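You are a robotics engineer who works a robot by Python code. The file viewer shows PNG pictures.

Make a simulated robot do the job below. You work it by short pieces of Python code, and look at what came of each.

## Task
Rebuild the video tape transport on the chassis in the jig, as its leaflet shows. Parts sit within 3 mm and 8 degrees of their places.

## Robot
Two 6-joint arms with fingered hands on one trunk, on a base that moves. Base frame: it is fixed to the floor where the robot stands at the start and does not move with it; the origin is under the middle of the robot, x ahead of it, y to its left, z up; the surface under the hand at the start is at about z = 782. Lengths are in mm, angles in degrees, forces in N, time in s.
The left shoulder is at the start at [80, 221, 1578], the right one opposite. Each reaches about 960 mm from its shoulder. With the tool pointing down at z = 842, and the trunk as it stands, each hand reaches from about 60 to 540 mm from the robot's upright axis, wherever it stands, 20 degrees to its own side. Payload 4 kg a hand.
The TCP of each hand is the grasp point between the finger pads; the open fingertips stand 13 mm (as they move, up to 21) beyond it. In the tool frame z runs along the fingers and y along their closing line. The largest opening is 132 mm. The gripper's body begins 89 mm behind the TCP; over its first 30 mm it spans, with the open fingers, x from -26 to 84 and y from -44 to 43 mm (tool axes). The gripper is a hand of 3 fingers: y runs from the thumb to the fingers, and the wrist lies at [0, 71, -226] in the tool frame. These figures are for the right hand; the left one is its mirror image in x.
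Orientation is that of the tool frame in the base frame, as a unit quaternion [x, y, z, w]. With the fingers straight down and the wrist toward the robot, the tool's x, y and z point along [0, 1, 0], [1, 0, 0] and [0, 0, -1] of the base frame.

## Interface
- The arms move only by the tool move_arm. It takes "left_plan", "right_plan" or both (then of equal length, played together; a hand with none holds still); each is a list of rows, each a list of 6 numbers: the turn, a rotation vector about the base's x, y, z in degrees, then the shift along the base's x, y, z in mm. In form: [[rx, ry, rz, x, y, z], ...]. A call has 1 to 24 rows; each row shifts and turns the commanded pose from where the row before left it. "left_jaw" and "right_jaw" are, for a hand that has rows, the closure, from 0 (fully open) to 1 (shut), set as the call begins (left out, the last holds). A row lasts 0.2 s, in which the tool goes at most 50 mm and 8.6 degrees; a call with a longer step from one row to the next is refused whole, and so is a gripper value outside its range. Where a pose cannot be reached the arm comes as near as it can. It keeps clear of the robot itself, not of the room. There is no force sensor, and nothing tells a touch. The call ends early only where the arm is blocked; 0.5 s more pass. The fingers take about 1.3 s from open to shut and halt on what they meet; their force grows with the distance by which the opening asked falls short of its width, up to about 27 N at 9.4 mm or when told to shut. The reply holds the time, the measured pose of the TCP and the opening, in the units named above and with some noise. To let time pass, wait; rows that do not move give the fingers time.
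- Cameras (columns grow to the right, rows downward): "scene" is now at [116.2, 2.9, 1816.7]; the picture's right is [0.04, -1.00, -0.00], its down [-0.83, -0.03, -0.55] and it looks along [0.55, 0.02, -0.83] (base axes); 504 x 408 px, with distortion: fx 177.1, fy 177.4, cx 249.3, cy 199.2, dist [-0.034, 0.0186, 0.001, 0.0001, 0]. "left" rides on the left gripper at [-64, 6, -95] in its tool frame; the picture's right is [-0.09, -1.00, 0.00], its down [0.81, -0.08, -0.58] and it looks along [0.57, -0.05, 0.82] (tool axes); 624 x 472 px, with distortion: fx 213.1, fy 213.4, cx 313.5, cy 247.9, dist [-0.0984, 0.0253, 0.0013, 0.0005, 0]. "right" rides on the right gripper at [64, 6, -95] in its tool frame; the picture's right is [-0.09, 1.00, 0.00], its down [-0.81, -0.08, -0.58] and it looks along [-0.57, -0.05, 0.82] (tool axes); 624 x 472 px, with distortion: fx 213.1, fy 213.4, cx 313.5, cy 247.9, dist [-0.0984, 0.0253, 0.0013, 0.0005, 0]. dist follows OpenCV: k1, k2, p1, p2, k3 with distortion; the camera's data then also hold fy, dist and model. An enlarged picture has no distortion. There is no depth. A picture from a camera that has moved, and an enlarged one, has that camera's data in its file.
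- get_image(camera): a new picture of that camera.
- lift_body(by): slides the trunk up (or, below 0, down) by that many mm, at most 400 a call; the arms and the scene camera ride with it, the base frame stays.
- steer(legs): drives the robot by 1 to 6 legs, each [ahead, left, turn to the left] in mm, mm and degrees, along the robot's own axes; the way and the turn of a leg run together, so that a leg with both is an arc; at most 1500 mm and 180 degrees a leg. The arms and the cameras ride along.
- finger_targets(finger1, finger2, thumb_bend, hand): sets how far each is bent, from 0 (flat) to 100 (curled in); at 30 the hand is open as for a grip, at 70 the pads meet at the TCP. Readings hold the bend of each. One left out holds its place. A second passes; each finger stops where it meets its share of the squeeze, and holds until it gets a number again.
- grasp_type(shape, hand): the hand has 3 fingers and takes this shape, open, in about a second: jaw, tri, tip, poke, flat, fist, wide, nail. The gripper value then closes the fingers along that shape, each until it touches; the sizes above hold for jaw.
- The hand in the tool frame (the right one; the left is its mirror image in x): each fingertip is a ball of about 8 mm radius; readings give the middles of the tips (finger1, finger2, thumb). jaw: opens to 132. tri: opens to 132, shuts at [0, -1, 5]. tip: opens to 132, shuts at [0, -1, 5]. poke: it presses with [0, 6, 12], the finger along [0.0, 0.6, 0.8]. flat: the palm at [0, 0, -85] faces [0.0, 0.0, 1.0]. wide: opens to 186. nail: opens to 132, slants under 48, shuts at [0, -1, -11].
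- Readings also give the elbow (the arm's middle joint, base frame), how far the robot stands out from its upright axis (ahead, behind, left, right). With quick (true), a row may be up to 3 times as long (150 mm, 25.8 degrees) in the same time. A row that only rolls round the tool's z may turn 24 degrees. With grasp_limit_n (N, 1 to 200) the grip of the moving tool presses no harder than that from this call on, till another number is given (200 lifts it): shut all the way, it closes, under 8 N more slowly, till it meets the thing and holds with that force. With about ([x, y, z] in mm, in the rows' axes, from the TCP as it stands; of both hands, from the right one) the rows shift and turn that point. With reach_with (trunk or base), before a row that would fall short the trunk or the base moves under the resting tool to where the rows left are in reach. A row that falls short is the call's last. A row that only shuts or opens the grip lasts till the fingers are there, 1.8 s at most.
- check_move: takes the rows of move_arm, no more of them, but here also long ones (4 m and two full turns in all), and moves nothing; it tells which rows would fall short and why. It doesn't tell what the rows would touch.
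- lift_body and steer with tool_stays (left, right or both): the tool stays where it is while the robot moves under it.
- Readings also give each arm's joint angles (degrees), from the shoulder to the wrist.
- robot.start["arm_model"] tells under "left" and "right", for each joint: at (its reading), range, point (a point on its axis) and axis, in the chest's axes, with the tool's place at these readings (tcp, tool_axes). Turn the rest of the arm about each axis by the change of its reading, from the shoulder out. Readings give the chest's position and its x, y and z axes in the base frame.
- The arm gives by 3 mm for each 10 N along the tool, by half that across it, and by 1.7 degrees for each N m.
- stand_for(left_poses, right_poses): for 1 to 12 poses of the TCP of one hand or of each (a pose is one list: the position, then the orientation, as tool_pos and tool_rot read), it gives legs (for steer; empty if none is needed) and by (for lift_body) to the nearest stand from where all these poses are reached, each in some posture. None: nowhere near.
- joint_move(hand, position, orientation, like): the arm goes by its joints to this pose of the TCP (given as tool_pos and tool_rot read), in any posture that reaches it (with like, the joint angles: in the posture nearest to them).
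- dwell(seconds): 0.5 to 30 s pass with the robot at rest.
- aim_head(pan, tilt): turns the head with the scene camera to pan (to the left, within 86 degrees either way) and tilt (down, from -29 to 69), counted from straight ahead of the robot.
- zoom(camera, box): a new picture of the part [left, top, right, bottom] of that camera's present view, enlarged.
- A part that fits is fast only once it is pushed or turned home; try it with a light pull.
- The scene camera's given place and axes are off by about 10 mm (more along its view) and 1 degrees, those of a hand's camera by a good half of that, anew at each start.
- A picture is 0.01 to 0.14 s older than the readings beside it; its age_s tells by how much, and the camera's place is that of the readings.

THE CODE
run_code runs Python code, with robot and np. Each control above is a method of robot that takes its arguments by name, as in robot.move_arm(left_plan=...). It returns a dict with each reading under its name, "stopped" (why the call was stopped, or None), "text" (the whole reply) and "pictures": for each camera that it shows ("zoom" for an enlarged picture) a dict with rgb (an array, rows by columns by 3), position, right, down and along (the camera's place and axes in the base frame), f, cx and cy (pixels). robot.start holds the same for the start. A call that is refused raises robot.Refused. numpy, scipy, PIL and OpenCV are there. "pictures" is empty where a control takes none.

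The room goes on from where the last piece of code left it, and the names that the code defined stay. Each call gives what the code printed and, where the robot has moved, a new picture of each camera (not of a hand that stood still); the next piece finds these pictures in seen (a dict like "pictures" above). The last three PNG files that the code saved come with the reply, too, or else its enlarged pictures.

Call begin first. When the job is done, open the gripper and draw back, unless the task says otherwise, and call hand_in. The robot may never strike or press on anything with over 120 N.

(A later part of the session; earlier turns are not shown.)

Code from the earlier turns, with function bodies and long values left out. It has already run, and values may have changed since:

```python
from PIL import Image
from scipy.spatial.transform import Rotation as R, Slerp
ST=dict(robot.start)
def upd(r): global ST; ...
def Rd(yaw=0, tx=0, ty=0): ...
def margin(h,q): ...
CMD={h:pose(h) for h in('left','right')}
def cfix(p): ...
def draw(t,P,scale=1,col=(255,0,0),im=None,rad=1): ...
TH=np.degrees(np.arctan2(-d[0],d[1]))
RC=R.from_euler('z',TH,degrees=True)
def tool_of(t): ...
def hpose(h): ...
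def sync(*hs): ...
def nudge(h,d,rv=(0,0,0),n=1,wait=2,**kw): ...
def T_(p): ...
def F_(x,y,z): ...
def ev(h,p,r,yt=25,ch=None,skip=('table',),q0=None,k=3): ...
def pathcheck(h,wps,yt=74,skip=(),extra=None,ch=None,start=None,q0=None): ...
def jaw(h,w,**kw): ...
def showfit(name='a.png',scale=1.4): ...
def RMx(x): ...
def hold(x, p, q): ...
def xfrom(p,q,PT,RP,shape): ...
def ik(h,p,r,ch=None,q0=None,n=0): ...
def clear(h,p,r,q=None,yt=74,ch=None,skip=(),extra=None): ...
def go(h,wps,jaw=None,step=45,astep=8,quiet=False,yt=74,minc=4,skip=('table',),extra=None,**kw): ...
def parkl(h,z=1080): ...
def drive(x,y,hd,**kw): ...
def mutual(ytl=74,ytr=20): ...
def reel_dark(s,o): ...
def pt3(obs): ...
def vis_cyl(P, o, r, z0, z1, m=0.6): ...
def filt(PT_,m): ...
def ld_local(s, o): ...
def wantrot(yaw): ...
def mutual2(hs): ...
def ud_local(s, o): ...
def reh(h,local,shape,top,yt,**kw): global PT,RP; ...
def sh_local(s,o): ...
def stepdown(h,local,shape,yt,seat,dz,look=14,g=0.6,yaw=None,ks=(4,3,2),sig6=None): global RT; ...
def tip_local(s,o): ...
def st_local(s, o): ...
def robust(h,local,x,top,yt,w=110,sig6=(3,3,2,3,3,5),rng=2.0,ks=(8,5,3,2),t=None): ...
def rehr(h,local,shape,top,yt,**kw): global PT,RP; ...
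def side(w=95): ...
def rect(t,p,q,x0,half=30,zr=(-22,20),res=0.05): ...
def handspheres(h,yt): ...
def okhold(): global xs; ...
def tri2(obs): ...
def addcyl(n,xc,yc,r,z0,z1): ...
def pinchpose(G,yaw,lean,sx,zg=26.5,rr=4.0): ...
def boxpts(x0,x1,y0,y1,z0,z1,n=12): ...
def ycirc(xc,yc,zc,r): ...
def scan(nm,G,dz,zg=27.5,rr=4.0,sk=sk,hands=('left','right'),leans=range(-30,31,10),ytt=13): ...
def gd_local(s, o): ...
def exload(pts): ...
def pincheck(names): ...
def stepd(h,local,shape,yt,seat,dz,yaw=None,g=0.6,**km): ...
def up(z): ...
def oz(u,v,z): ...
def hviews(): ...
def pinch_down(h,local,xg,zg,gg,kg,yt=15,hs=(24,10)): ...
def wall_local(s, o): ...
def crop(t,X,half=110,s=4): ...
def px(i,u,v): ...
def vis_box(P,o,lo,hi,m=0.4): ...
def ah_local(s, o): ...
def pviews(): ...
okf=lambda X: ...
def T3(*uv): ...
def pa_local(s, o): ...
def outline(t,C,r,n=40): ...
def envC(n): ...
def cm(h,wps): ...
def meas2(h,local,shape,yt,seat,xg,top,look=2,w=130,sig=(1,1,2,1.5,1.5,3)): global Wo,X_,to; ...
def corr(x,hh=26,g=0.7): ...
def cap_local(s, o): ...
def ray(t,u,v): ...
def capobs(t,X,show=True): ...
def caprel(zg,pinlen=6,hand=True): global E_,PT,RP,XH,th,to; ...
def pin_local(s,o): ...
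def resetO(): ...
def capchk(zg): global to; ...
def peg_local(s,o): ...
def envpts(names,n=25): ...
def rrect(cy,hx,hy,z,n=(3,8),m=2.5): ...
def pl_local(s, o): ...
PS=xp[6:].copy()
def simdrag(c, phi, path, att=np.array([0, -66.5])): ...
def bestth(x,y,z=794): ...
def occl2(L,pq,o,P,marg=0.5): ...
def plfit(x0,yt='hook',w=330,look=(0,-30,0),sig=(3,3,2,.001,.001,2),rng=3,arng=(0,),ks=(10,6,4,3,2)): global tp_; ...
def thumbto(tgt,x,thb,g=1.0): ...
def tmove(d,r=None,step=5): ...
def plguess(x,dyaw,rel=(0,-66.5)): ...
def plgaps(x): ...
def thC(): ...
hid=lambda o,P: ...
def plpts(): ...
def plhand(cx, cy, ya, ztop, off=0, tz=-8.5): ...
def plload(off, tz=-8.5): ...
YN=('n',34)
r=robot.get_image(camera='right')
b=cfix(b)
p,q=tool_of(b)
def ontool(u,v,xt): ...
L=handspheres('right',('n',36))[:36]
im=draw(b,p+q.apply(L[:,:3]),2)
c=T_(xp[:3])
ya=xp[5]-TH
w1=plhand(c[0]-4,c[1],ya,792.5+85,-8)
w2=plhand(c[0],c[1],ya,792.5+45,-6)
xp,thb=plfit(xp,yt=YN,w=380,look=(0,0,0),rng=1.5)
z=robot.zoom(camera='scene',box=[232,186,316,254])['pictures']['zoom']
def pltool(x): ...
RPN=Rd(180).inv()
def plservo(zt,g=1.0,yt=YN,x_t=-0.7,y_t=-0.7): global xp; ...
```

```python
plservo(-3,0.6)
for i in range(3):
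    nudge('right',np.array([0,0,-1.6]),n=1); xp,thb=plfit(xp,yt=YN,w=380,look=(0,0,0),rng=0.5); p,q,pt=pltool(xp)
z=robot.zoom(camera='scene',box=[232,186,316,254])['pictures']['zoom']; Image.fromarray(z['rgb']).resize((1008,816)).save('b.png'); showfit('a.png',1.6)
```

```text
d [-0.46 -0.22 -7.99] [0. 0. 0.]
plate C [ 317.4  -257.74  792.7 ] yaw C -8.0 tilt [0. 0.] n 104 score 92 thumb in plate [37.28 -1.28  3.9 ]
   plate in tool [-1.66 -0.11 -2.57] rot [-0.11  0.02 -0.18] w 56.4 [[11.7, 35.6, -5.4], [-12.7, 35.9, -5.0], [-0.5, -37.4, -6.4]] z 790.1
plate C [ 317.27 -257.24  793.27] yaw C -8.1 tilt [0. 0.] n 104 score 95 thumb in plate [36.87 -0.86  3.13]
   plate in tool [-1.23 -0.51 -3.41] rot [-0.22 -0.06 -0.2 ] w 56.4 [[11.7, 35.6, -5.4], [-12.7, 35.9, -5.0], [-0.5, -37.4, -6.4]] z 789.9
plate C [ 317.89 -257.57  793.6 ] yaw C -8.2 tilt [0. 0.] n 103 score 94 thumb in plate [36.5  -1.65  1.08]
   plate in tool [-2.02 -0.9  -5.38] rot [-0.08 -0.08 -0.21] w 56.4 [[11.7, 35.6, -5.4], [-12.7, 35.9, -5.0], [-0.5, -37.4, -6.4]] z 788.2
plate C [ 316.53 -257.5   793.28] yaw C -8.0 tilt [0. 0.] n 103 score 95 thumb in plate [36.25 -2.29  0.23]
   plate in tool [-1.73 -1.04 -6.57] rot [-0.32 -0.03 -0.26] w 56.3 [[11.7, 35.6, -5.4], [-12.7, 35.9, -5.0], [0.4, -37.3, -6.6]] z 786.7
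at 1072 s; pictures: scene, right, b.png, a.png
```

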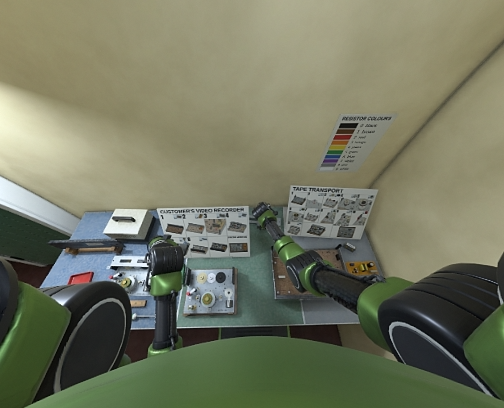

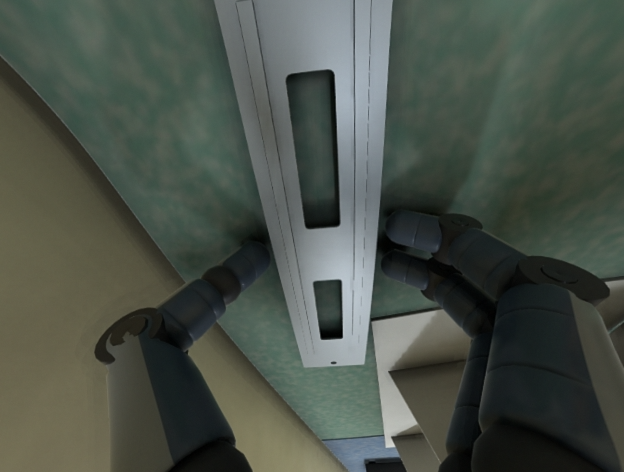

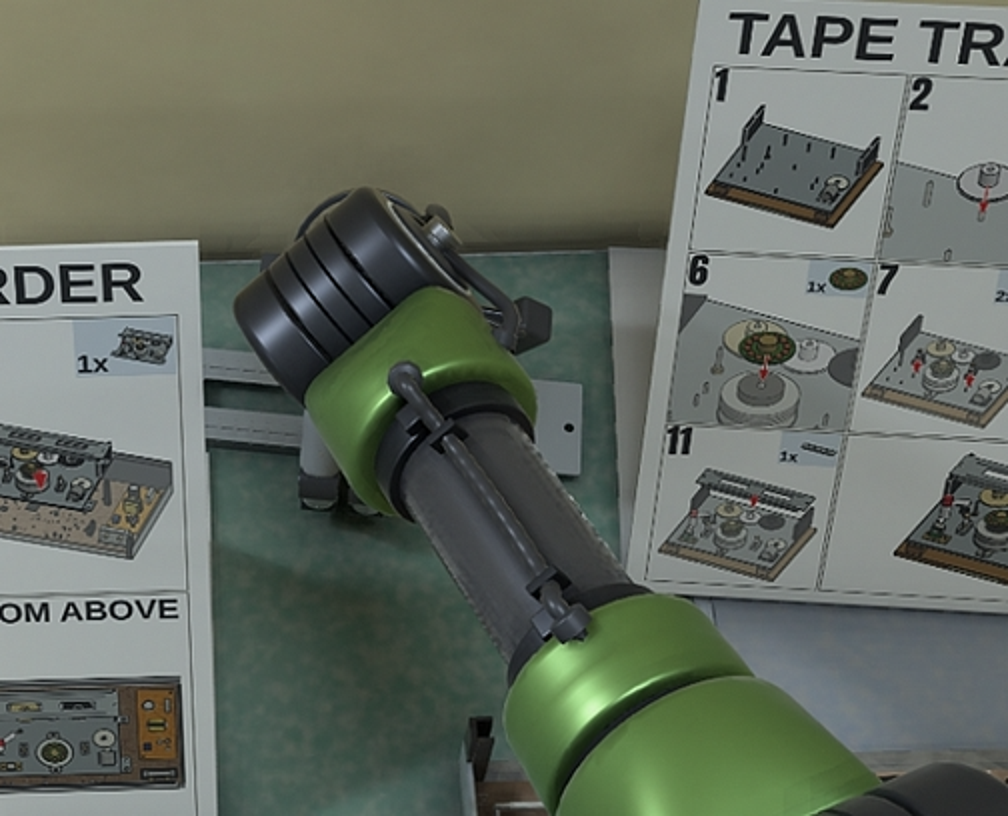

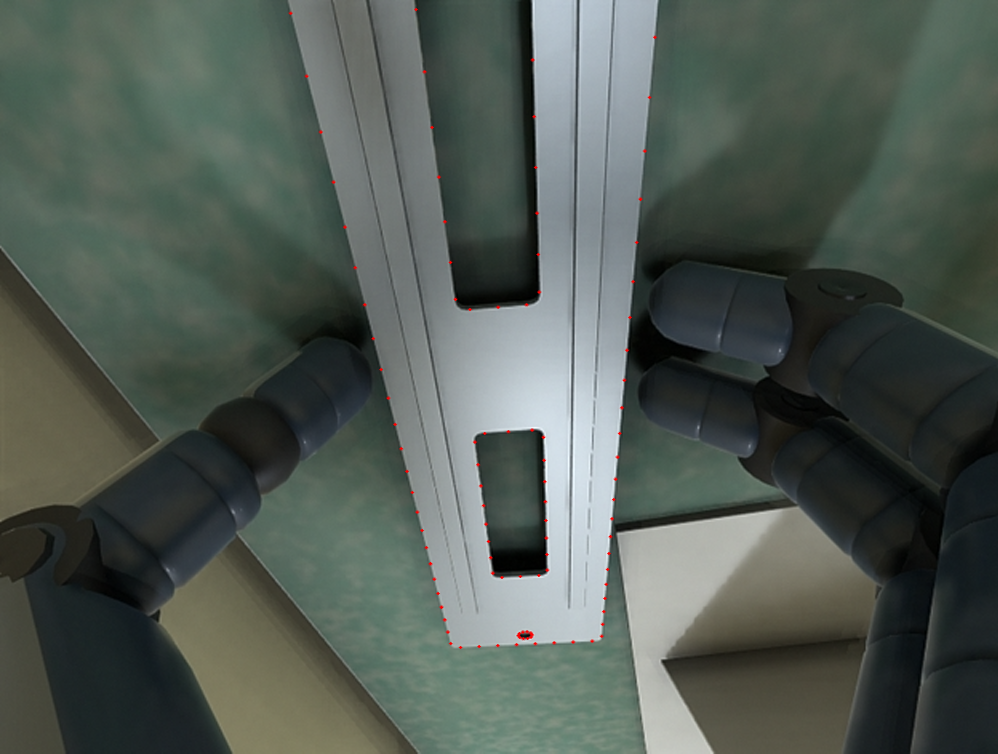

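```python
jaw('right',52.5,grasp_limit_n=12)
p,q=hpose('right'); e=q.apply([-0.8,0,0])
for dz in (2.2,1.6):
    nudge('right',np.r_[e[:2],-dz],n=2); e*=0; xp,thb=plfit(xp,yt=YN,w=380,look=(0,0,0),rng=0.5); p,q,pt=pltool(xp)
```

```text
ask 52.5 w 54.0 [[11.9, 31.7, -7.2], [-12.7, 31.9, -7.3], [-0.1, -32.3, -7.9]]
plate C [ 316.32 -257.04  793.92] yaw C -8.0 tilt [0. 0.] n 99 score 89 thumb in plate [33.11 -1.08 -0.3 ]
   plate in tool [-0.54  0.22 -9.73] rot [-0.22  0.05 -0.25] w 52.1 [[11.9, 32.3, -8.6], [-11.6, 33.4, -8.1], [0.4, -32.9, -9.3]] z 784.2
plate C [ 316.26 -256.97  794.01] yaw C -8.0 tilt [0. 0.] n 99 score 88 thumb in plate [34.14 -0.59  0.08]
   plate in tool [ -0.44   0.14 -10.05] rot [-0.21  0.03 -0.25] w 51.7 [[11.9, 32.3, -8.6], [-11.6, 33.4, -8.1], [0.0, -34.0, -10.0]] z 784.0
at 1074 s; pictures: scene, right, 3983_zoom.png, 3987_zoom.png
```

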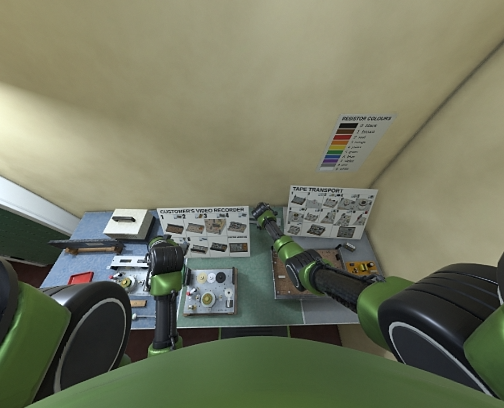

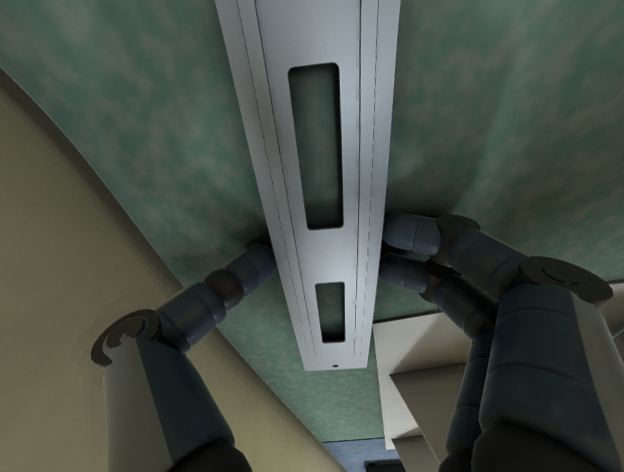

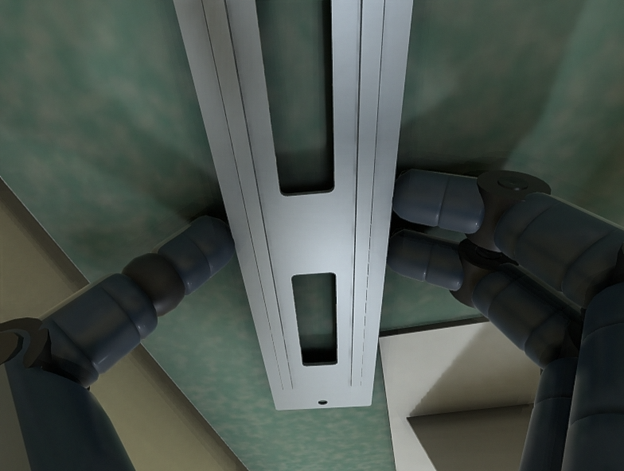

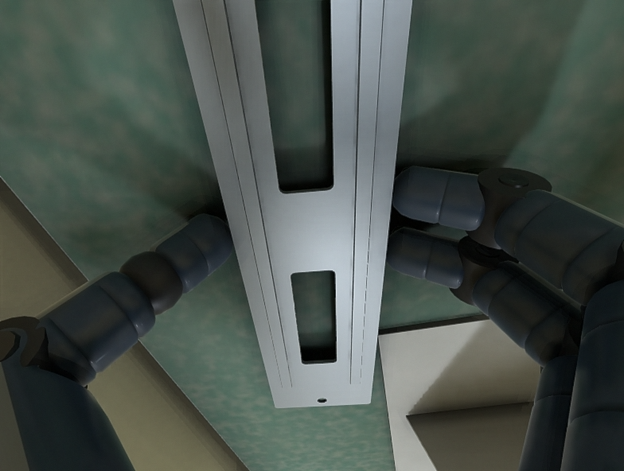

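```python
nudge('right',np.array([0,0,-0.8]),n=1)
jaw('right',44,grasp_limit_n=12)
xp,thb=plfit(xp,yt=YN,w=380,look=(0,0,0),rng=0.5,sig=(3,3,2,2,2,2)); p,q,pt=pltool(xp); PT,RP=hold(xp,p,q)
def plhold(w=380,look=(0,0,0),rng=0.5):
    global PT,RP,xp
    p,q=hpose('right'); xp,thb=plfit(xfrom(p,q,PT,RP,PS),yt=YN,w=w,look=look,rng=rng,sig=(3,3,2,3,3,2)); p,q,pt=pltool(xp); PT,RP=hold(xp,p,q); return xp
nudge('right',np.array([0,0,9.]),n=4)
plhold(); showfit('a.png',1.6)
```

```text
ask 44 w 46.0 [[12.5, 31.5, -11.2], [-12.1, 31.1, -10.9], [-0.4, -30.9, -11.9]]
plate C [ 317.56 -256.91  793.48] yaw C -8.0 tilt [0.22 0.03] n 97 score 88 thumb in plate [30.9   0.04 -0.7 ]
   plate in tool [ -0.25  -0.01 -12.77] rot [-0.32 -0.15 -0.21] w 46.0 [[12.5, 31.5, -11.2], [-12.1, 31.1, -10.9], [-0.4, -30.9, -11.9]] z 780.7
plate C [ 314.29 -257.17  800.33] yaw C -8.0 tilt [0.55 1.58] n 97 score 89 thumb in plate [32.01 -0.93  1.09]
   plate in tool [ -0.31  -0.07 -11.74] rot [-1.83 -0.47 -0.22] w 45.9 [[11.6, 31.0, -9.8], [-12.1, 31.1, -10.9], [0.5, -32.1, -11.8]] z 788.6
at 1078 s; pictures: scene, right, a.png
```

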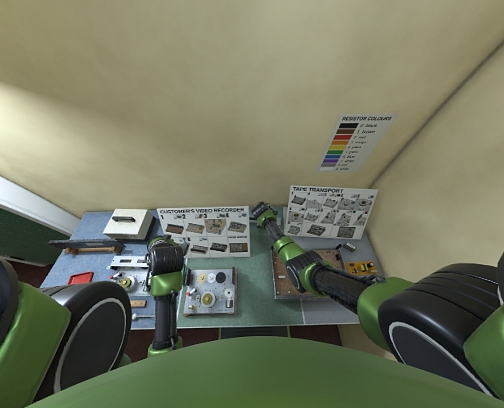

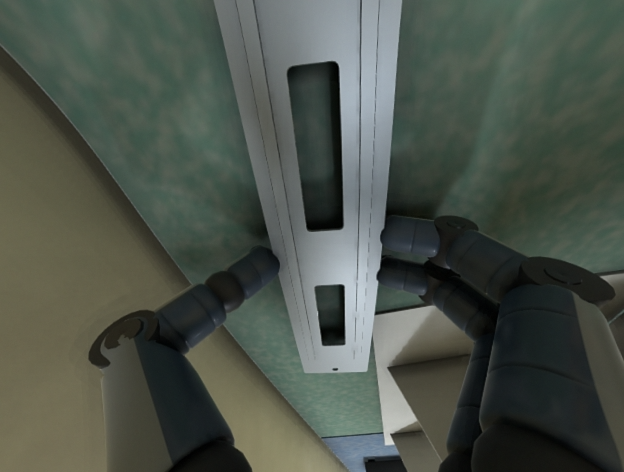

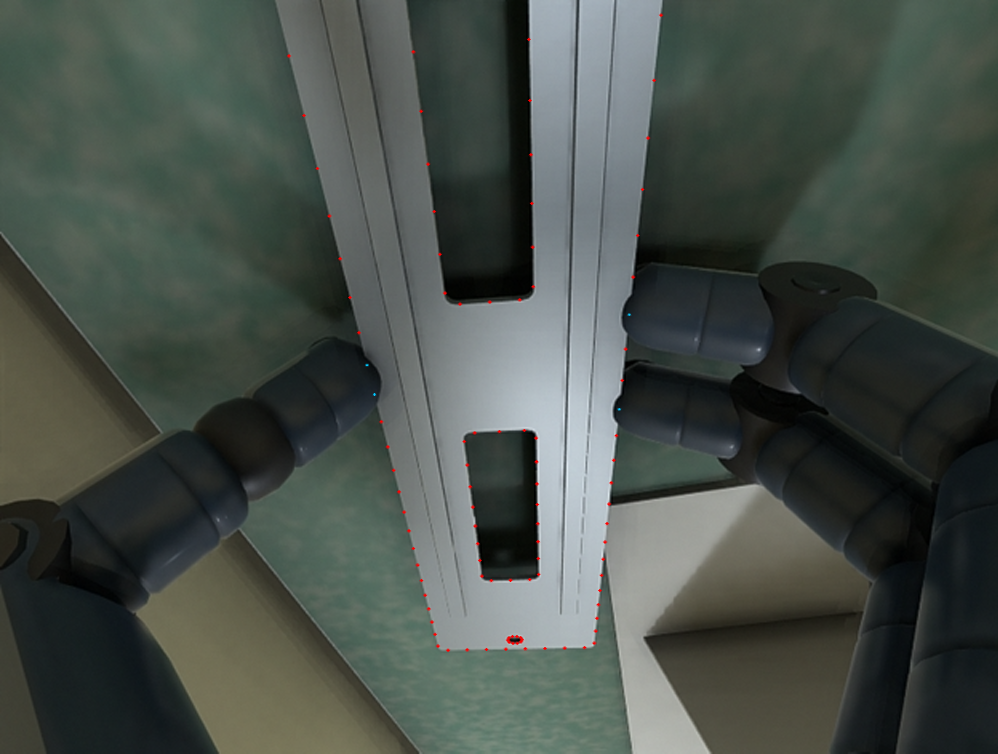

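```python
nudge('right',RC.apply([3.5,-3,0]),n=2)
plhold()
rows=[[0,0,0,0,0,7],[0,0,0,0,0,-7]]*3+[[0]*6]*2
upd(robot.move_arm(right_plan=rows)); plhold()
for i in range(4):
    upd(robot.dwell(seconds=3)); plhold()
showfit('a.png',1.6)
```

```text
plate C [ 320.04 -261.44  801.93] yaw C -8.1 tilt [0.51 1.76] n 97 score 90 thumb in plate [32.   -0.92  1.17]
   plate in tool [ -0.3   -0.08 -11.7 ] rot [-1.91 -0.45 -0.22] w 45.9 [[11.6, 31.0, -9.8], [-12.1, 31.1, -10.9], [0.5, -32.1, -11.8]] z 790.2
plate C [ 319.23 -260.57  801.72] yaw C -8.2 tilt [0.62 1.88] n 97 score 89 thumb in plate [31.95 -0.93  1.38]
   plate in tool [ -0.32  -0.11 -11.58] rot [-2.07 -0.46 -0.21] w 45.9 [[11.6, 31.0, -9.8], [-12.1, 31.1, -10.9], [0.5, -32.1, -11.8]] z 790.1
plate C [ 319.17 -260.27  801.7 ] yaw C -8.2 tilt [0.63 1.87] n 97 score 90 thumb in plate [31.96 -0.92  1.42]
   plate in tool [ -0.3   -0.11 -11.55] rot [-2.09 -0.46 -0.22] w 45.9 [[11.6, 31.0, -9.8], [-12.1, 31.1, -10.9], [0.5, -32.1, -11.8]] z 790.1
plate C [ 319.   -260.2   801.83] yaw C -8.1 tilt [-0.34  1.29] n 97 score 89 thumb in plate [32.15 -1.05  0.93]
   plate in tool [ -0.34   0.07 -11.67] rot [-1.43  0.46 -0.36] w 46.6 [[11.6, 31.0, -9.8], [-11.6, 32.3, -10.1], [0.5, -32.1, -11.8]] z 790.2
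plate C [ 324.28 -242.    793.29] yaw C -8.5 tilt [0.11 0.33] n 73 score 59 thumb in plate [ 28.3  -19.54  10.15]
   plate in tool [-19.11  -2.46  -2.72] rot [-0.51 -0.05  0.14] w 43.9 [[12.4, 30.0, -11.4], [-11.6, 29.3, -10.0], [0.5, -30.8, -12.6]] z 790.6
plate C [ 325.12 -236.15  793.37] yaw C -8.5 tilt [ 0.11 -0.01] n 75 score 59 thumb in plate [ 28.39 -25.44   9.93]
   plate in tool [-25.02  -2.43  -2.8 ] rot [-0.18 -0.08  0.14] w 43.9 [[12.4, 30.0, -11.4], [-11.6, 29.3, -10.0], [0.5, -30.8, -12.6]] z 790.6
at 1093 s; pictures: scene, right, a.png
```

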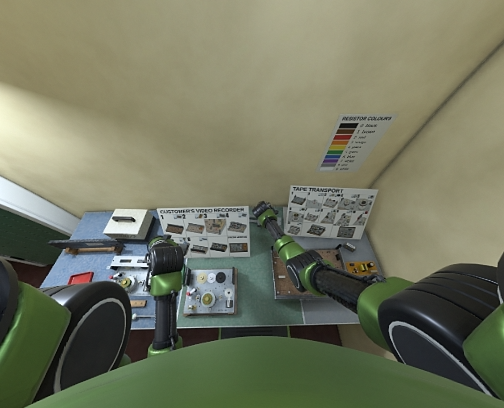

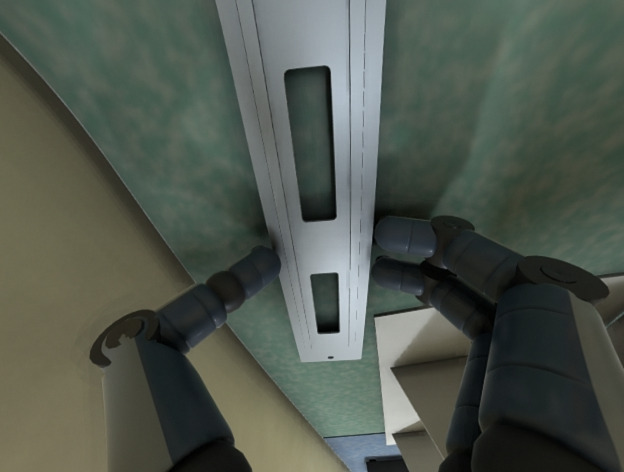

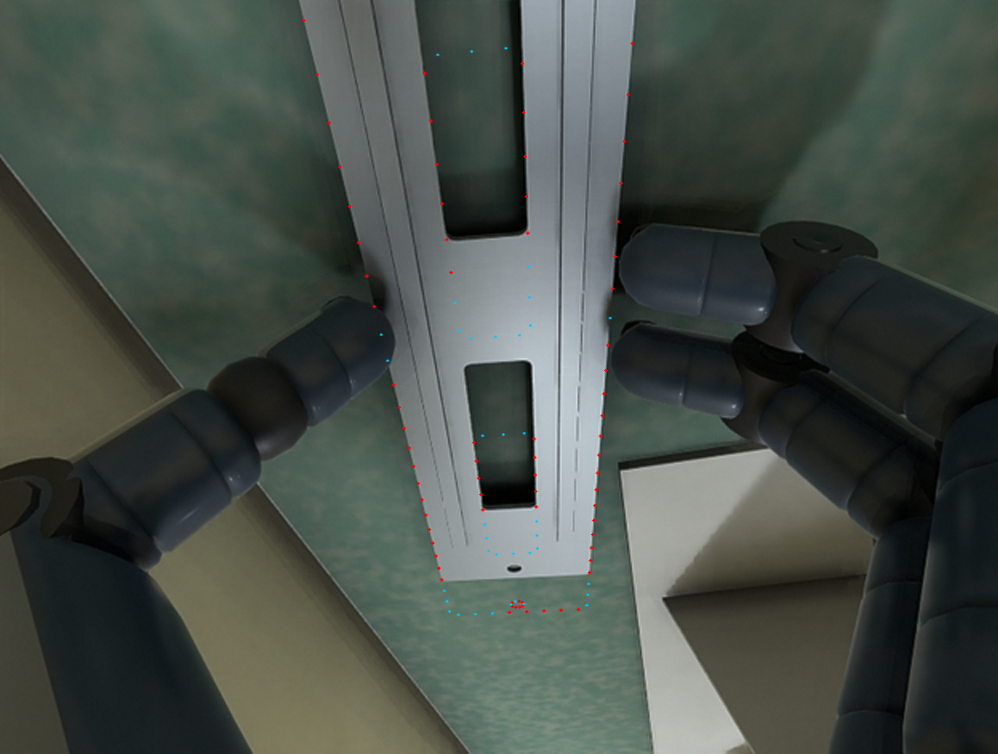

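```python
nudge('right',np.array([0,0,7.]),n=2); jaw('right',56.5,grasp_limit_n=12)
x0=np.r_[F_(321.5,-260.5,793.3),0,0,TH-8.5,PS]
xp,thb=plfit(x0,yt=YN,w=380,look=(0,0,0),rng=2.5); pltool(xp); plgaps(xp); showfit('a.png',1.6)
for cx,cy,ya in [(300,-262,-6),(280,-260,-3),(265,-256,0),(260,-252,0),(255,-250,0),(255,-250,4),(250,-246,4),(245,-244,6)]:
    w=plhand(cx,cy,ya,795,0,-10); s=ik('right',*w,None,q0=ST['right_joint angles'])
    c=clear('right',*w,s[0],YN,None,('table',))[:2]; cl=[a for a in clear('right',*w,None,YN,None,('table','s1base'),plload(0,-10)) if a[2]=='load'][:2]
    print((cx,cy,ya),round(margin('right',s[0])),c,cl)
```

```text
ask 56.5 w 56.7 [[12.3, 36.2, -5.1], [-11.9, 36.8, -5.4], [-0.3, -37.1, -6.3]]
plate C [ 321.64 -260.81  793.78] yaw C -8.4 tilt [0. 0.] n 104 score 95 thumb in plate [35.42  0.54  9.69]
   plate in tool [ 0.15 -1.65  3.29] rot [-0.17 -0.05  0.13] w 56.7 [[12.3, 36.2, -5.1], [-11.9, 36.8, -5.4], [-0.3, -37.1, -6.3]] z 797.1
   gap s1 8  s2 13  wall 46 grip (14.4, 'wall', 'finger')
(300, -262, -6) 35 [(14.1, 's1board', 'wrist'), (24.5, 'wall', 'finger')] [(11.0, 's2base', 'load'), (30.6, 's2board', 'load')]
(280, -260, -3) 31 [(19.8, 's1board', 'wrist'), (32.2, 's2board', 'camera')] [(11.0, 's2base', 'load'), (19.7, 's2board', 'load')]
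(265, -256, 0) 28 [(25.4, 's1board', 'wrist'), (37.3, 's2board', 'camera')] [(12.9, 's2base', 'load'), (15.5, 's2board', 'load')]
(260, -252, 0) 29 [(24.7, 's1board', 'wrist'), (42.2, 's2board', 'camera')] [(16.3, 's2base', 'load'), (16.7, 's2board', 'load')]
(255, -250, 0) 29 [(25.0, 's1board', 'flange'), (42.2, 's1base', 'finger')] [(17.4, 's2board', 'load'), (17.8, 's2base', 'load')]
(255, -250, 4) 23 [(27.7, 's1board', 'flange'), (44.1, 's2board', 'camera')] [(17.3, 's2base', 'load'), (18.5, 's2board', 'load')]
(250, -246, 4) 24 [(23.7, 's1board', 'flange'), (40.7, 's1base', 'finger')] [(20.7, 's2board', 'load'), (20.8, 's2base', 'load')]
(245, -244, 6) 21 [(23.1, 's1board', 'flange'), (39.9, 's1base', 'finger')] [(22.0, 's2board', 'load'), (22.3, 's2base', 'load')]
at 1094 s; pictures: scene, right, a.png
```

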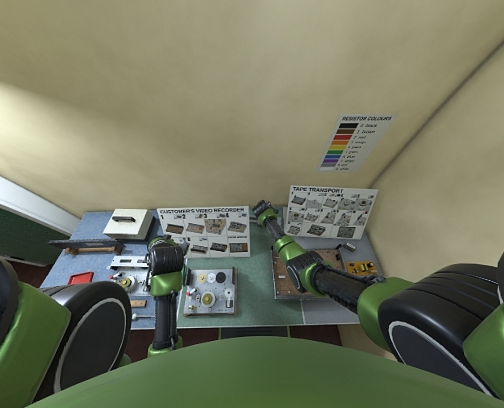

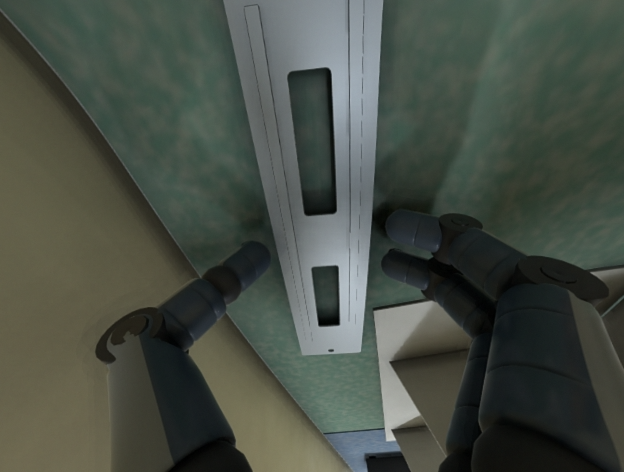

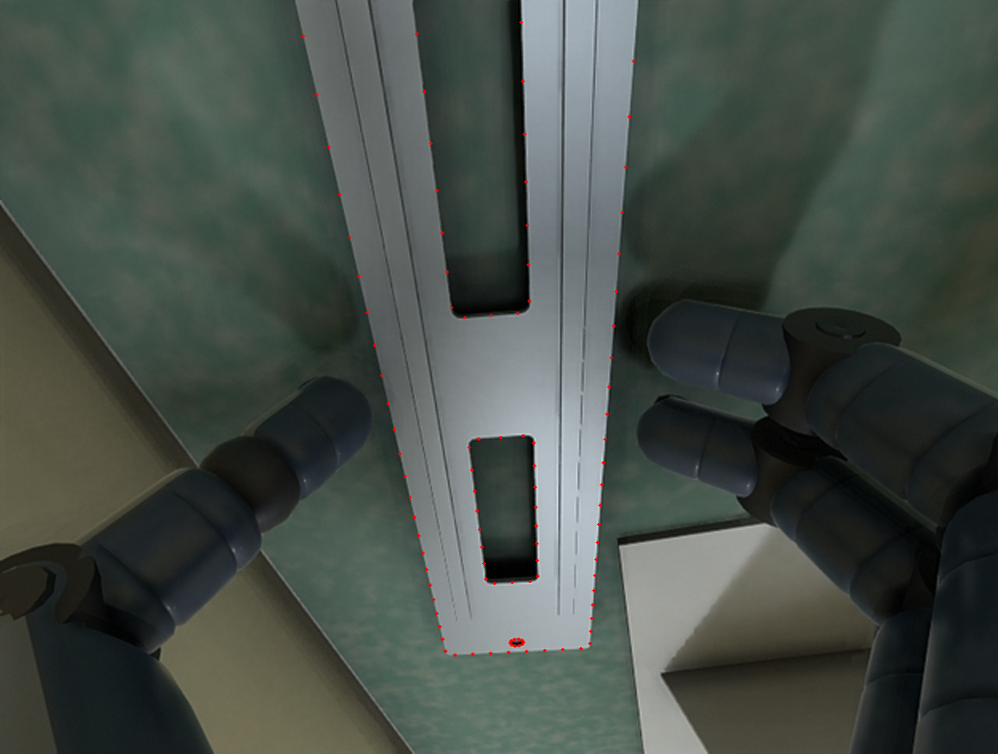

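```python
def plgrab(ztouch,f=12,ask=44):
    # ztouch: tool z of the plate's top when the nails touch the mat at opening 56
    global xp,PT,RP
    plservo(ztouch+3.5,0.8,y_t=-0.3); p,q,pt=plservo(ztouch+0.5,0.5,y_t=-0.3)
    jaw('right',52.5,grasp_limit_n=f)
    for dz in (2.6,1.6):
        nudge('right',np.r_[0,0,-dz],n=2); xp,thb=plfit(xp,yt=YN,w=380,look=(0,0,0),rng=0.5); p,q,pt=pltool(xp)
    nudge('right',np.array([0,0,-0.8]),n=1)
    jaw('right',ask,grasp_limit_n=f)
    xp,thb=plfit(xp,yt=YN,w=380,look=(0,0,0),rng=0.5,sig=(3,3,2,2,2,2)); p,q,pt=pltool(xp); PT,RP=hold(xp,p,q)
plgrab(-7.0)
sync(); zt=hpose('right')[0][2]; print(zt,xp[2])
def plpose(cx,cy,ya,z,rx=0):
    r=R.from_rotvec(RC.apply([rx,0,0]),degrees=True)*R.from_euler('z',ya+TH,degrees=True)*RP.inv(); return F_(cx,cy,z)-r.apply(PT),r
c=T_(xp[:3]); z0=xp[2]
wps=[plpose(c[0],c[1],xp[5]-TH,z0+7.5),plpose(285,-258,-3,z0+7.5),plpose(250,-243,3,z0+7.5),plpose(250,-243,3,z0+3.0,1.1)]
print(pathcheck('right',wps,YN,('table',)))
go('right',wps,step=12,yt=YN,minc=3)
plhold(); showfit('a.png',1.6)
```

```text
d [ 1.03 -0.76 -6.78] [0. 0. 0.]
plate C [ 320.52 -260.38  792.47] yaw C -8.4 tilt [ 0. -0.] n 103 score 89 thumb in plate [35.96 -0.72  3.3 ]
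   plate in tool [-1.1  -1.13 -3.09] rot [-0.16  0.05  0.14] w 56.9 [[12.3, 36.2, -5.1], [-11.9, 36.8, -5.4], [-0.3, -37.1, -6.3]] z 789.4
d [ 0.42  0.17 -3.4 ] [0. 0. 0.]
plate C [ 321.05 -261.87  793.52] yaw C -8.4 tilt [0. 0.] n 101 score 93 thumb in plate [36.71  0.17  0.29]
   plate in tool [-0.21 -0.39 -6.12] rot [-0.17 -0.02  0.13] w 56.9 [[12.3, 36.2, -5.1], [-11.9, 36.8, -5.4], [-0.3, -37.1, -6.3]] z 787.4
ask 52.5 w 54.1 [[11.6, 32.0, -5.6], [-12.3, 32.4, -7.7], [-1.1, -32.8, -7.9]]
plate C [ 319.84 -260.32  793.44] yaw C -8.5 tilt [0. 0.] n 101 score 91 thumb in plate [33.18  0.06  0.05]
   plate in tool [ 0.09 -0.42 -9.09] rot [-0.23  0.02  0.13] w 52.1 [[11.8, 32.7, -8.2], [-12.9, 32.8, -8.9], [0.1, -33.6, -9.0]] z 784.3
plate C [ 320.42 -260.78  794.5 ] yaw C -8.5 tilt [0. 0.] n 99 score 91 thumb in plate [34.33 -0.15  0.32]
   plate in tool [-0.26 -0.07 -9.67] rot [-0.49 -0.03  0.18] w 52.0 [[12.0, 33.6, -8.6], [-12.4, 33.7, -8.4], [0.0, -34.4, -9.7]] z 784.8
ask 44 w 50.3 [[12.1, 31.2, -9.6], [-11.8, 30.8, -8.8], [0.4, -31.0, -11.1]]
plate C [ 320.2  -261.59  793.5 ] yaw C -8.5 tilt [ 0.08 -0.05] n 97 score 88 thumb in plate [30.93 -0.81  0.4 ]
   plate in tool [ -0.47  -0.07 -10.85] rot [-0.28 -0.07  0.12] w 50.3 [[12.1, 31.2, -9.6], [-11.8, 30.8, -8.8], [0.4, -31.0, -11.1]] z 782.6
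782.6485937218921 793.4980566694913
[((4.5, 'wall', 'finger'), 38), ((12.5, 's1board', 'wrist'), 31), ((20.5, 's1board', 'flange'), 25), ((23.7, 's1board', 'flange'), 25)]
right at [ 906.94 -469.25  784.94] err [ 1.32 -0.31 -0.7 ] [-0.15  0.26  0.16] w 50.3 q [-24, 7, 0, 69, -20, -40, -147] t 1102.8
   clearance (4.5, 'wall', 'finger')
plate C [ 251.19 -243.35  795.24] yaw C 3.2 tilt [1.07 1.28] n 98 score 89 thumb in plate [31.06 -0.83  1.46]
   plate in tool [ -0.49   0.08 -10.29] rot [-1.19 -0.3   0.11] w 50.3 [[12.1, 31.2, -9.6], [-11.8, 30.8, -8.8], [0.4, -31.0, -11.1]] z 784.9
at 1103 s; pictures: scene, right, a.png
```

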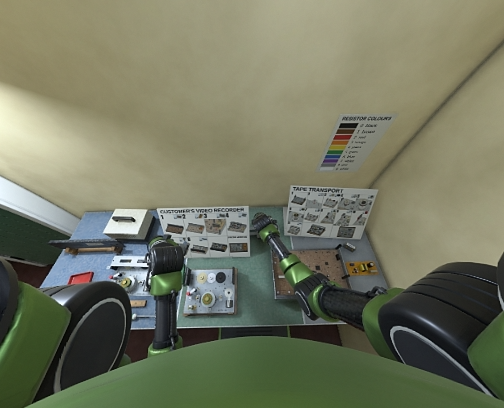

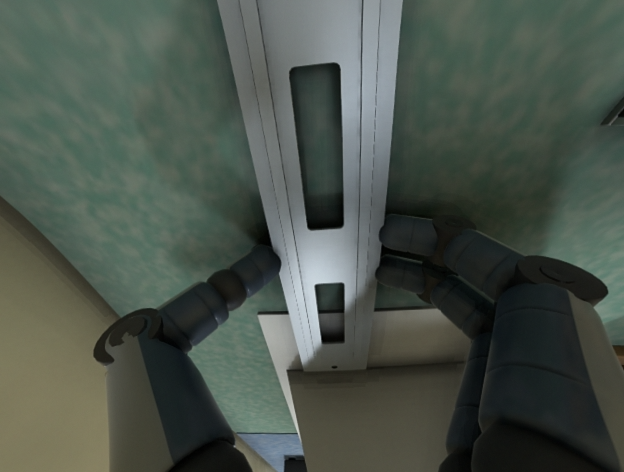

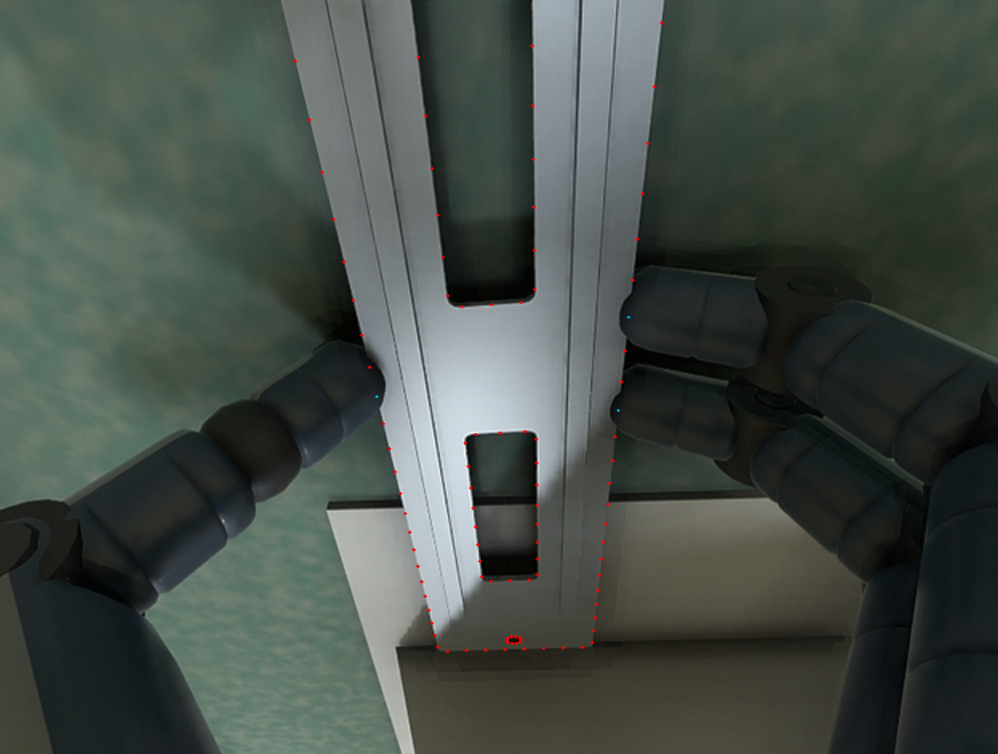

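```python
jaw('right',54.5,grasp_limit_n=12)
x=plhold()
nudge('right',np.array([0,0,2.5]),n=1); x=plhold(); showfit('a.png',1.6)
```

```text
ask 54.5 w 54.5 [[11.5, 32.0, -6.0], [-12.3, 34.8, -5.4], [0.7, -32.6, -8.2]]
plate C [ 251.28 -243.51  794.84] yaw C 3.1 tilt [1.12 0.13] n 99 score 87 thumb in plate [32.61 -0.97 -1.49]
   plate in tool [-0.36  0.   -9.75] rot [-0.11 -0.18  0.16] w 54.5 [[11.5, 32.0, -6.0], [-12.3, 34.8, -5.4], [0.7, -32.6, -8.2]] z 785.1
plate C [ 249.18 -242.93  794.53] yaw C 3.5 tilt [1.14 0.17] n 99 score 91 thumb in plate [33.1  -1.53  0.65]
   plate in tool [-0.71  0.5  -7.61] rot [-0.1  -0.18 -0.21] w 54.4 [[11.5, 32.0, -6.0], [-12.3, 34.8, -5.4], [0.7, -32.6, -8.2]] z 786.9
at 1105 s; pictures: scene, right, a.png
```

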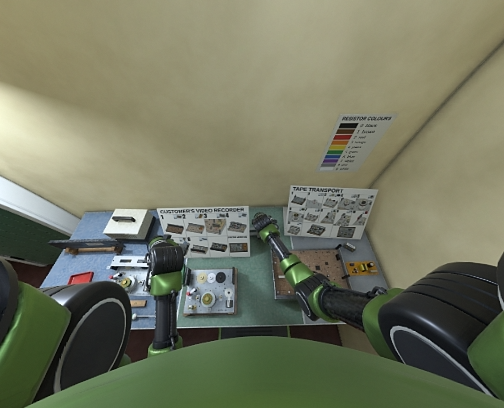

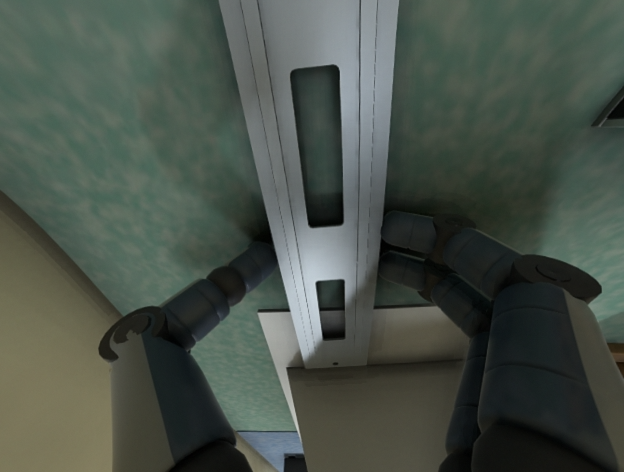

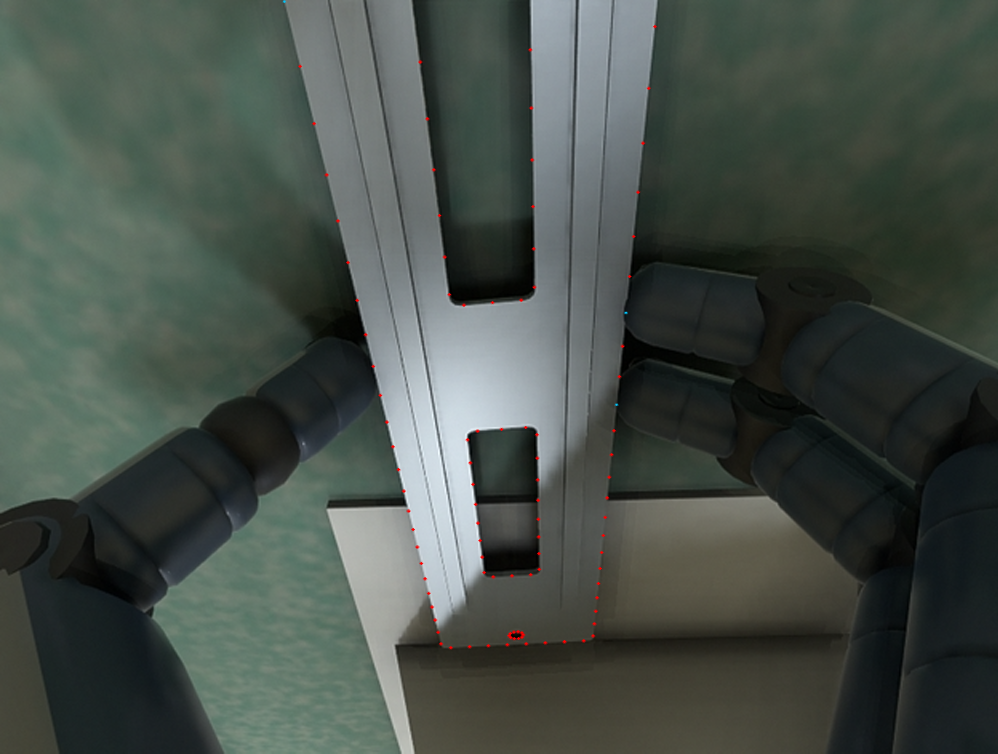

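```python
nudge('right',np.array([0,0,4.]),n=1); jaw('right',58,grasp_limit_n=12); sync()
xp,thb=plfit(xp,yt=YN,w=380,look=(0,0,0),rng=1); pltool(xp)
def plgrab(ztouch,f=12,ask=44,pre=2.0):
    global xp,PT,RP
    plservo(ztouch+3.5,0.8,y_t=-0.3,x_t=0); p,q,pt=plservo(ztouch+0.7,0.5,y_t=-0.3,x_t=0)
    jaw('right',53,grasp_limit_n=f)
    for dz in (2.8,1.8):
        nudge('right',np.r_[0,0,-dz],n=2); xp,thb=plfit(xp,yt=YN,w=380,look=(0,0,0),rng=0.5); p,q,pt=pltool(xp)
    nudge('right',np.array([0,0,-pre]),n=1)
    jaw('right',ask,grasp_limit_n=f); upd(robot.dwell(seconds=0.6))
    xp,thb=plfit(xp,yt=YN,w=380,look=(0,0,0),rng=0.5,sig=(3,3,2,2,2,2)); p,q,pt=pltool(xp); PT,RP=hold(xp,p,q); print('preload',hpose('right')[0]-CMD['right'][0])
plgrab(-8.0); showfit('a.png',1.6)
```

```text
ask 58 w 57.5 [[12.4, 36.7, -4.0], [-13.1, 36.4, -3.3], [-0.7, -38.2, -5.8]]
plate C [ 249.45 -243.07  795.29] yaw C 3.3 tilt [1.14 0.17] n 103 score 93 thumb in plate [38.23 -0.32  1.79]
   plate in tool [-0.94  0.03 -4.02] rot [-0.02 -0.22 -0.13] w 57.5 [[12.4, 36.7, -4.0], [-13.1, 36.4, -3.3], [-0.7, -38.2, -5.8]] z 791.3
d [-0.34  0.66 -0.46] [-0.92 -0.13  0.13]
plate C [ 250.04 -243.97  794.4 ] yaw C 3.4 tilt [1.14 0.17] n 101 score 90 thumb in plate [38.31  0.31 -0.14]
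   plate in tool [ 0.24  0.1  -4.57] rot [-0.06 -1.04 -0.19] w 58.0 [[12.4, 36.7, -4.0], [-13.1, 36.4, -3.3], [-0.2, -38.2, -4.4]] z 789.8
d [-0.19 -0.15 -2.73] [0. 0. 0.]
plate C [ 249.57 -243.46  794.69] yaw C 3.3 tilt [1.14 0.17] n 101 score 91 thumb in plate [38.32  0.64 -2.87]
   plate in tool [ 0.59  0.12 -7.22] rot [ 0.05 -1.08 -0.15] w 58.0 [[12.4, 36.7, -4.0], [-13.1, 36.4, -3.3], [-0.2, -38.2, -4.4]] z 787.5
ask 53 w 54.3 [[11.2, 31.5, -6.9], [-11.7, 32.1, -6.2], [-0.3, -32.1, -7.9]]
plate C [ 248.95 -243.09  795.69] yaw C 3.5 tilt [1.14 0.17] n 99 score 89 thumb in plate [36.14  0.57 -1.98]
   plate in tool [ -0.     0.34 -10.06] rot [ 0.02 -1.03 -0.3 ] w 53.1 [[11.9, 35.1, -6.7], [-12.5, 34.4, -6.6], [-0.8, -35.8, -8.1]] z 785.6
plate C [ 249.33 -244.02  794.62] yaw C 3.5 tilt [1.14 0.17] n 99 score 87 thumb in plate [35.4  -0.11 -2.5 ]
   plate in tool [  0.33   0.7  -10.98] rot [ 0.03 -1.11 -0.31] w 52.9 [[11.9, 35.1, -6.7], [-12.5, 34.4, -6.6], [0.2, -34.7, -8.5]] z 783.6
ask 44 w 50.7 [[12.2, 30.8, -8.7], [-12.1, 30.4, -8.7], [-0.1, -31.4, -10.4]]
plate C [ 250.38 -242.54  795.68] yaw C 2.9 tilt [1.2  0.03] n 99 score 87 thumb in plate [31.35  1.18 -2.56]
   plate in tool [  0.96  -0.04 -12.9 ] rot [ 0.06 -1.04  0.29] w 50.5 [[12.2, 30.8, -8.7], [-12.1, 30.4, -8.7], [-0.1, -31.4, -10.4]] z 782.8
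preload [1.14 1.93 1.32]
at 1114 s; pictures: scene, right, a.png
```

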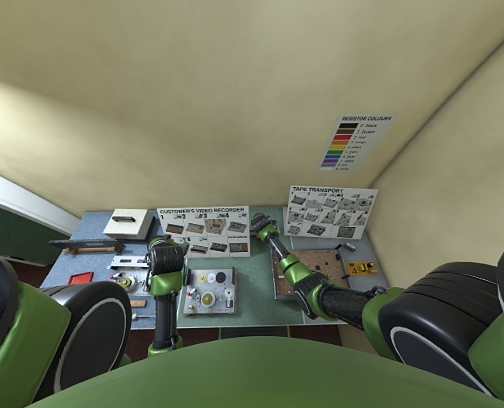

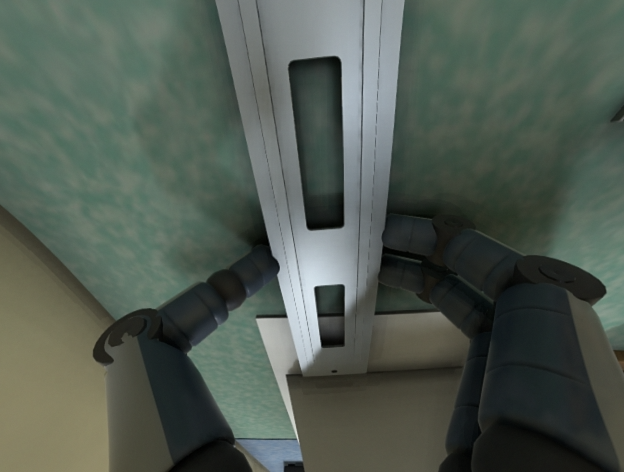

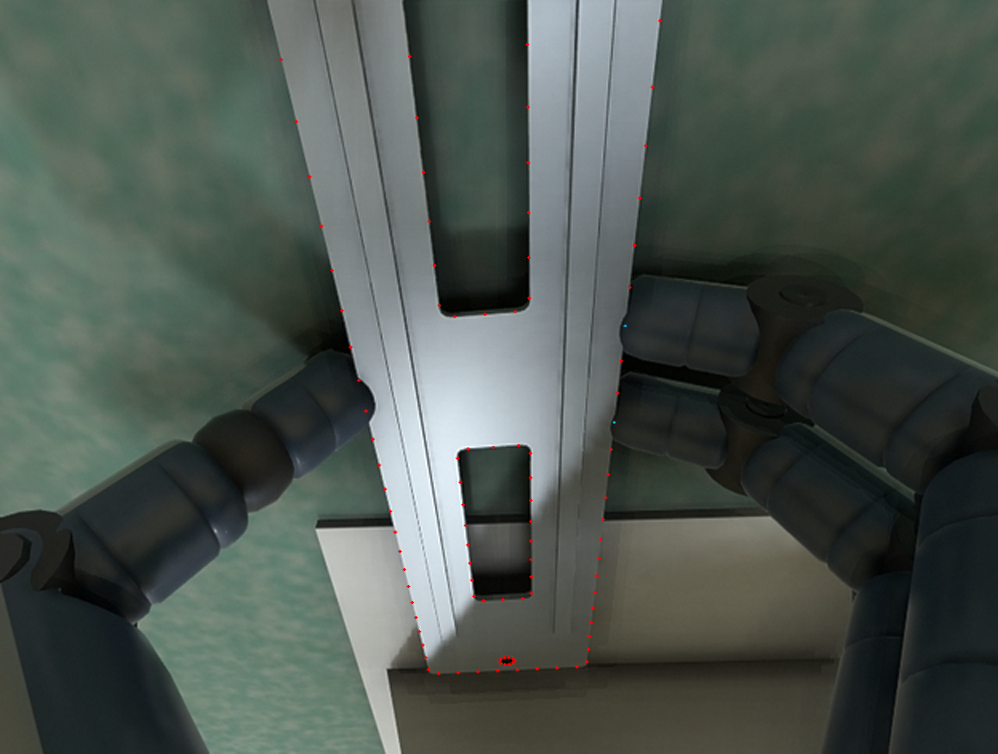

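```python
nudge('right',np.array([0,0,6.5]),n=3); plhold()
rows=[[0,0,0,0,0,7],[0,0,0,0,0,-7]]*3+[[0]*6]*2
for i in range(8):
    if i%3==0: upd(robot.move_arm(right_plan=rows))
    upd(robot.dwell(seconds=3.5)); plhold()
    if PT[2]>-9: break
showfit('a.png',1.6)
```

```text
plate C [ 248.45 -242.71  800.93] yaw C 2.9 tilt [1.03 0.02] n 99 score 88 thumb in plate [31.41  1.16 -2.57]
   plate in tool [  0.93   0.02 -12.85] rot [ 0.18 -0.94  0.31] w 50.5 [[12.2, 30.8, -8.7], [-12.1, 30.4, -8.7], [-0.1, -31.4, -10.4]] z 788.1
plate C [ 248.7  -242.91  801.36] yaw C 2.9 tilt [1.06 0.11] n 99 score 87 thumb in plate [31.34  1.13 -2.57]
   plate in tool [  0.91  -0.05 -12.89] rot [ 0.1  -1.    0.31] w 50.3 [[12.2, 30.8, -8.7], [-12.1, 30.4, -8.7], [-0.1, -31.4, -10.4]] z 788.5
plate C [ 248.75 -242.89  801.38] yaw C 2.8 tilt [1.06 0.17] n 99 score 88 thumb in plate [31.3   1.13 -2.55]
   plate in tool [  0.9   -0.1  -12.91] rot [ 0.04 -1.    0.32] w 50.3 [[12.2, 30.8, -8.7], [-12.1, 30.4, -8.7], [-0.1, -31.4, -10.4]] z 788.5
plate C [ 249.14 -242.91  802.75] yaw C 2.9 tilt [1.7  1.81] n 98 score 90 thumb in plate [32.06  0.84 -1.57]
   plate in tool [  0.93  -0.49 -14.29] rot [-1.51 -1.84  0.31] w 45.7 [[11.4, 31.6, -11.4], [-12.3, 30.9, -11.4], [0.2, -32.5, -11.9]] z 788.5
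plate C [ 249.   -243.35  803.52] yaw C 3.0 tilt [ 1.6  -0.55] n 96 score 86 thumb in plate [31.26  1.13 -2.11]
   plate in tool [  0.93   0.49 -14.5 ] rot [ 0.7  -1.41  0.27] w 47.3 [[11.4, 32.5, -10.4], [-11.6, 30.8, -10.5], [-0.1, -30.8, -12.8]] z 789.0
plate C [ 249.09 -243.32  803.47] yaw C 2.9 tilt [ 1.27 -0.6 ] n 97 score 88 thumb in plate [31.16  1.15 -2.06]
   plate in tool [  0.9    0.39 -14.45] rot [ 0.71 -1.08  0.34] w 47.0 [[12.2, 31.5, -9.5], [-11.6, 30.8, -10.5], [-0.1, -30.8, -12.8]] z 789.0
plate C [ 250.12 -243.28  803.23] yaw C 3.0 tilt [1.43 1.84] n 97 score 87 thumb in plate [31.55  0.49 -2.69]
   plate in tool [  0.92  -0.64 -14.2 ] rot [-1.69 -1.54  0.28] w 46.0 [[11.7, 30.9, -10.2], [-12.4, 31.7, -11.5], [0.5, -32.1, -10.6]] z 789.0
plate C [ 250.47 -243.03  803.86] yaw C 2.9 tilt [0.09 0.56] n 98 score 87 thumb in plate [32.18  1.19 -1.86]
   plate in tool [  0.87  -0.13 -14.26] rot [-0.53 -0.06  0.23] w 45.8 [[11.7, 30.9, -10.2], [-11.7, 30.7, -9.6], [-0.2, -32.3, -12.1]] z 789.6
plate C [ 250.5  -243.22  803.78] yaw C 2.9 tilt [3.06 0.52] n 97 score 85 thumb in plate [32.25  1.3  -2.06]
   plate in tool [  1.04  -0.05 -14.18] rot [-0.14 -3.    0.28] w 46.4 [[11.7, 31.4, -10.5], [-11.8, 31.0, -11.0], [-0.2, -32.3, -12.1]] z 789.6
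at 1149 s; pictures: scene, right, a.png
```

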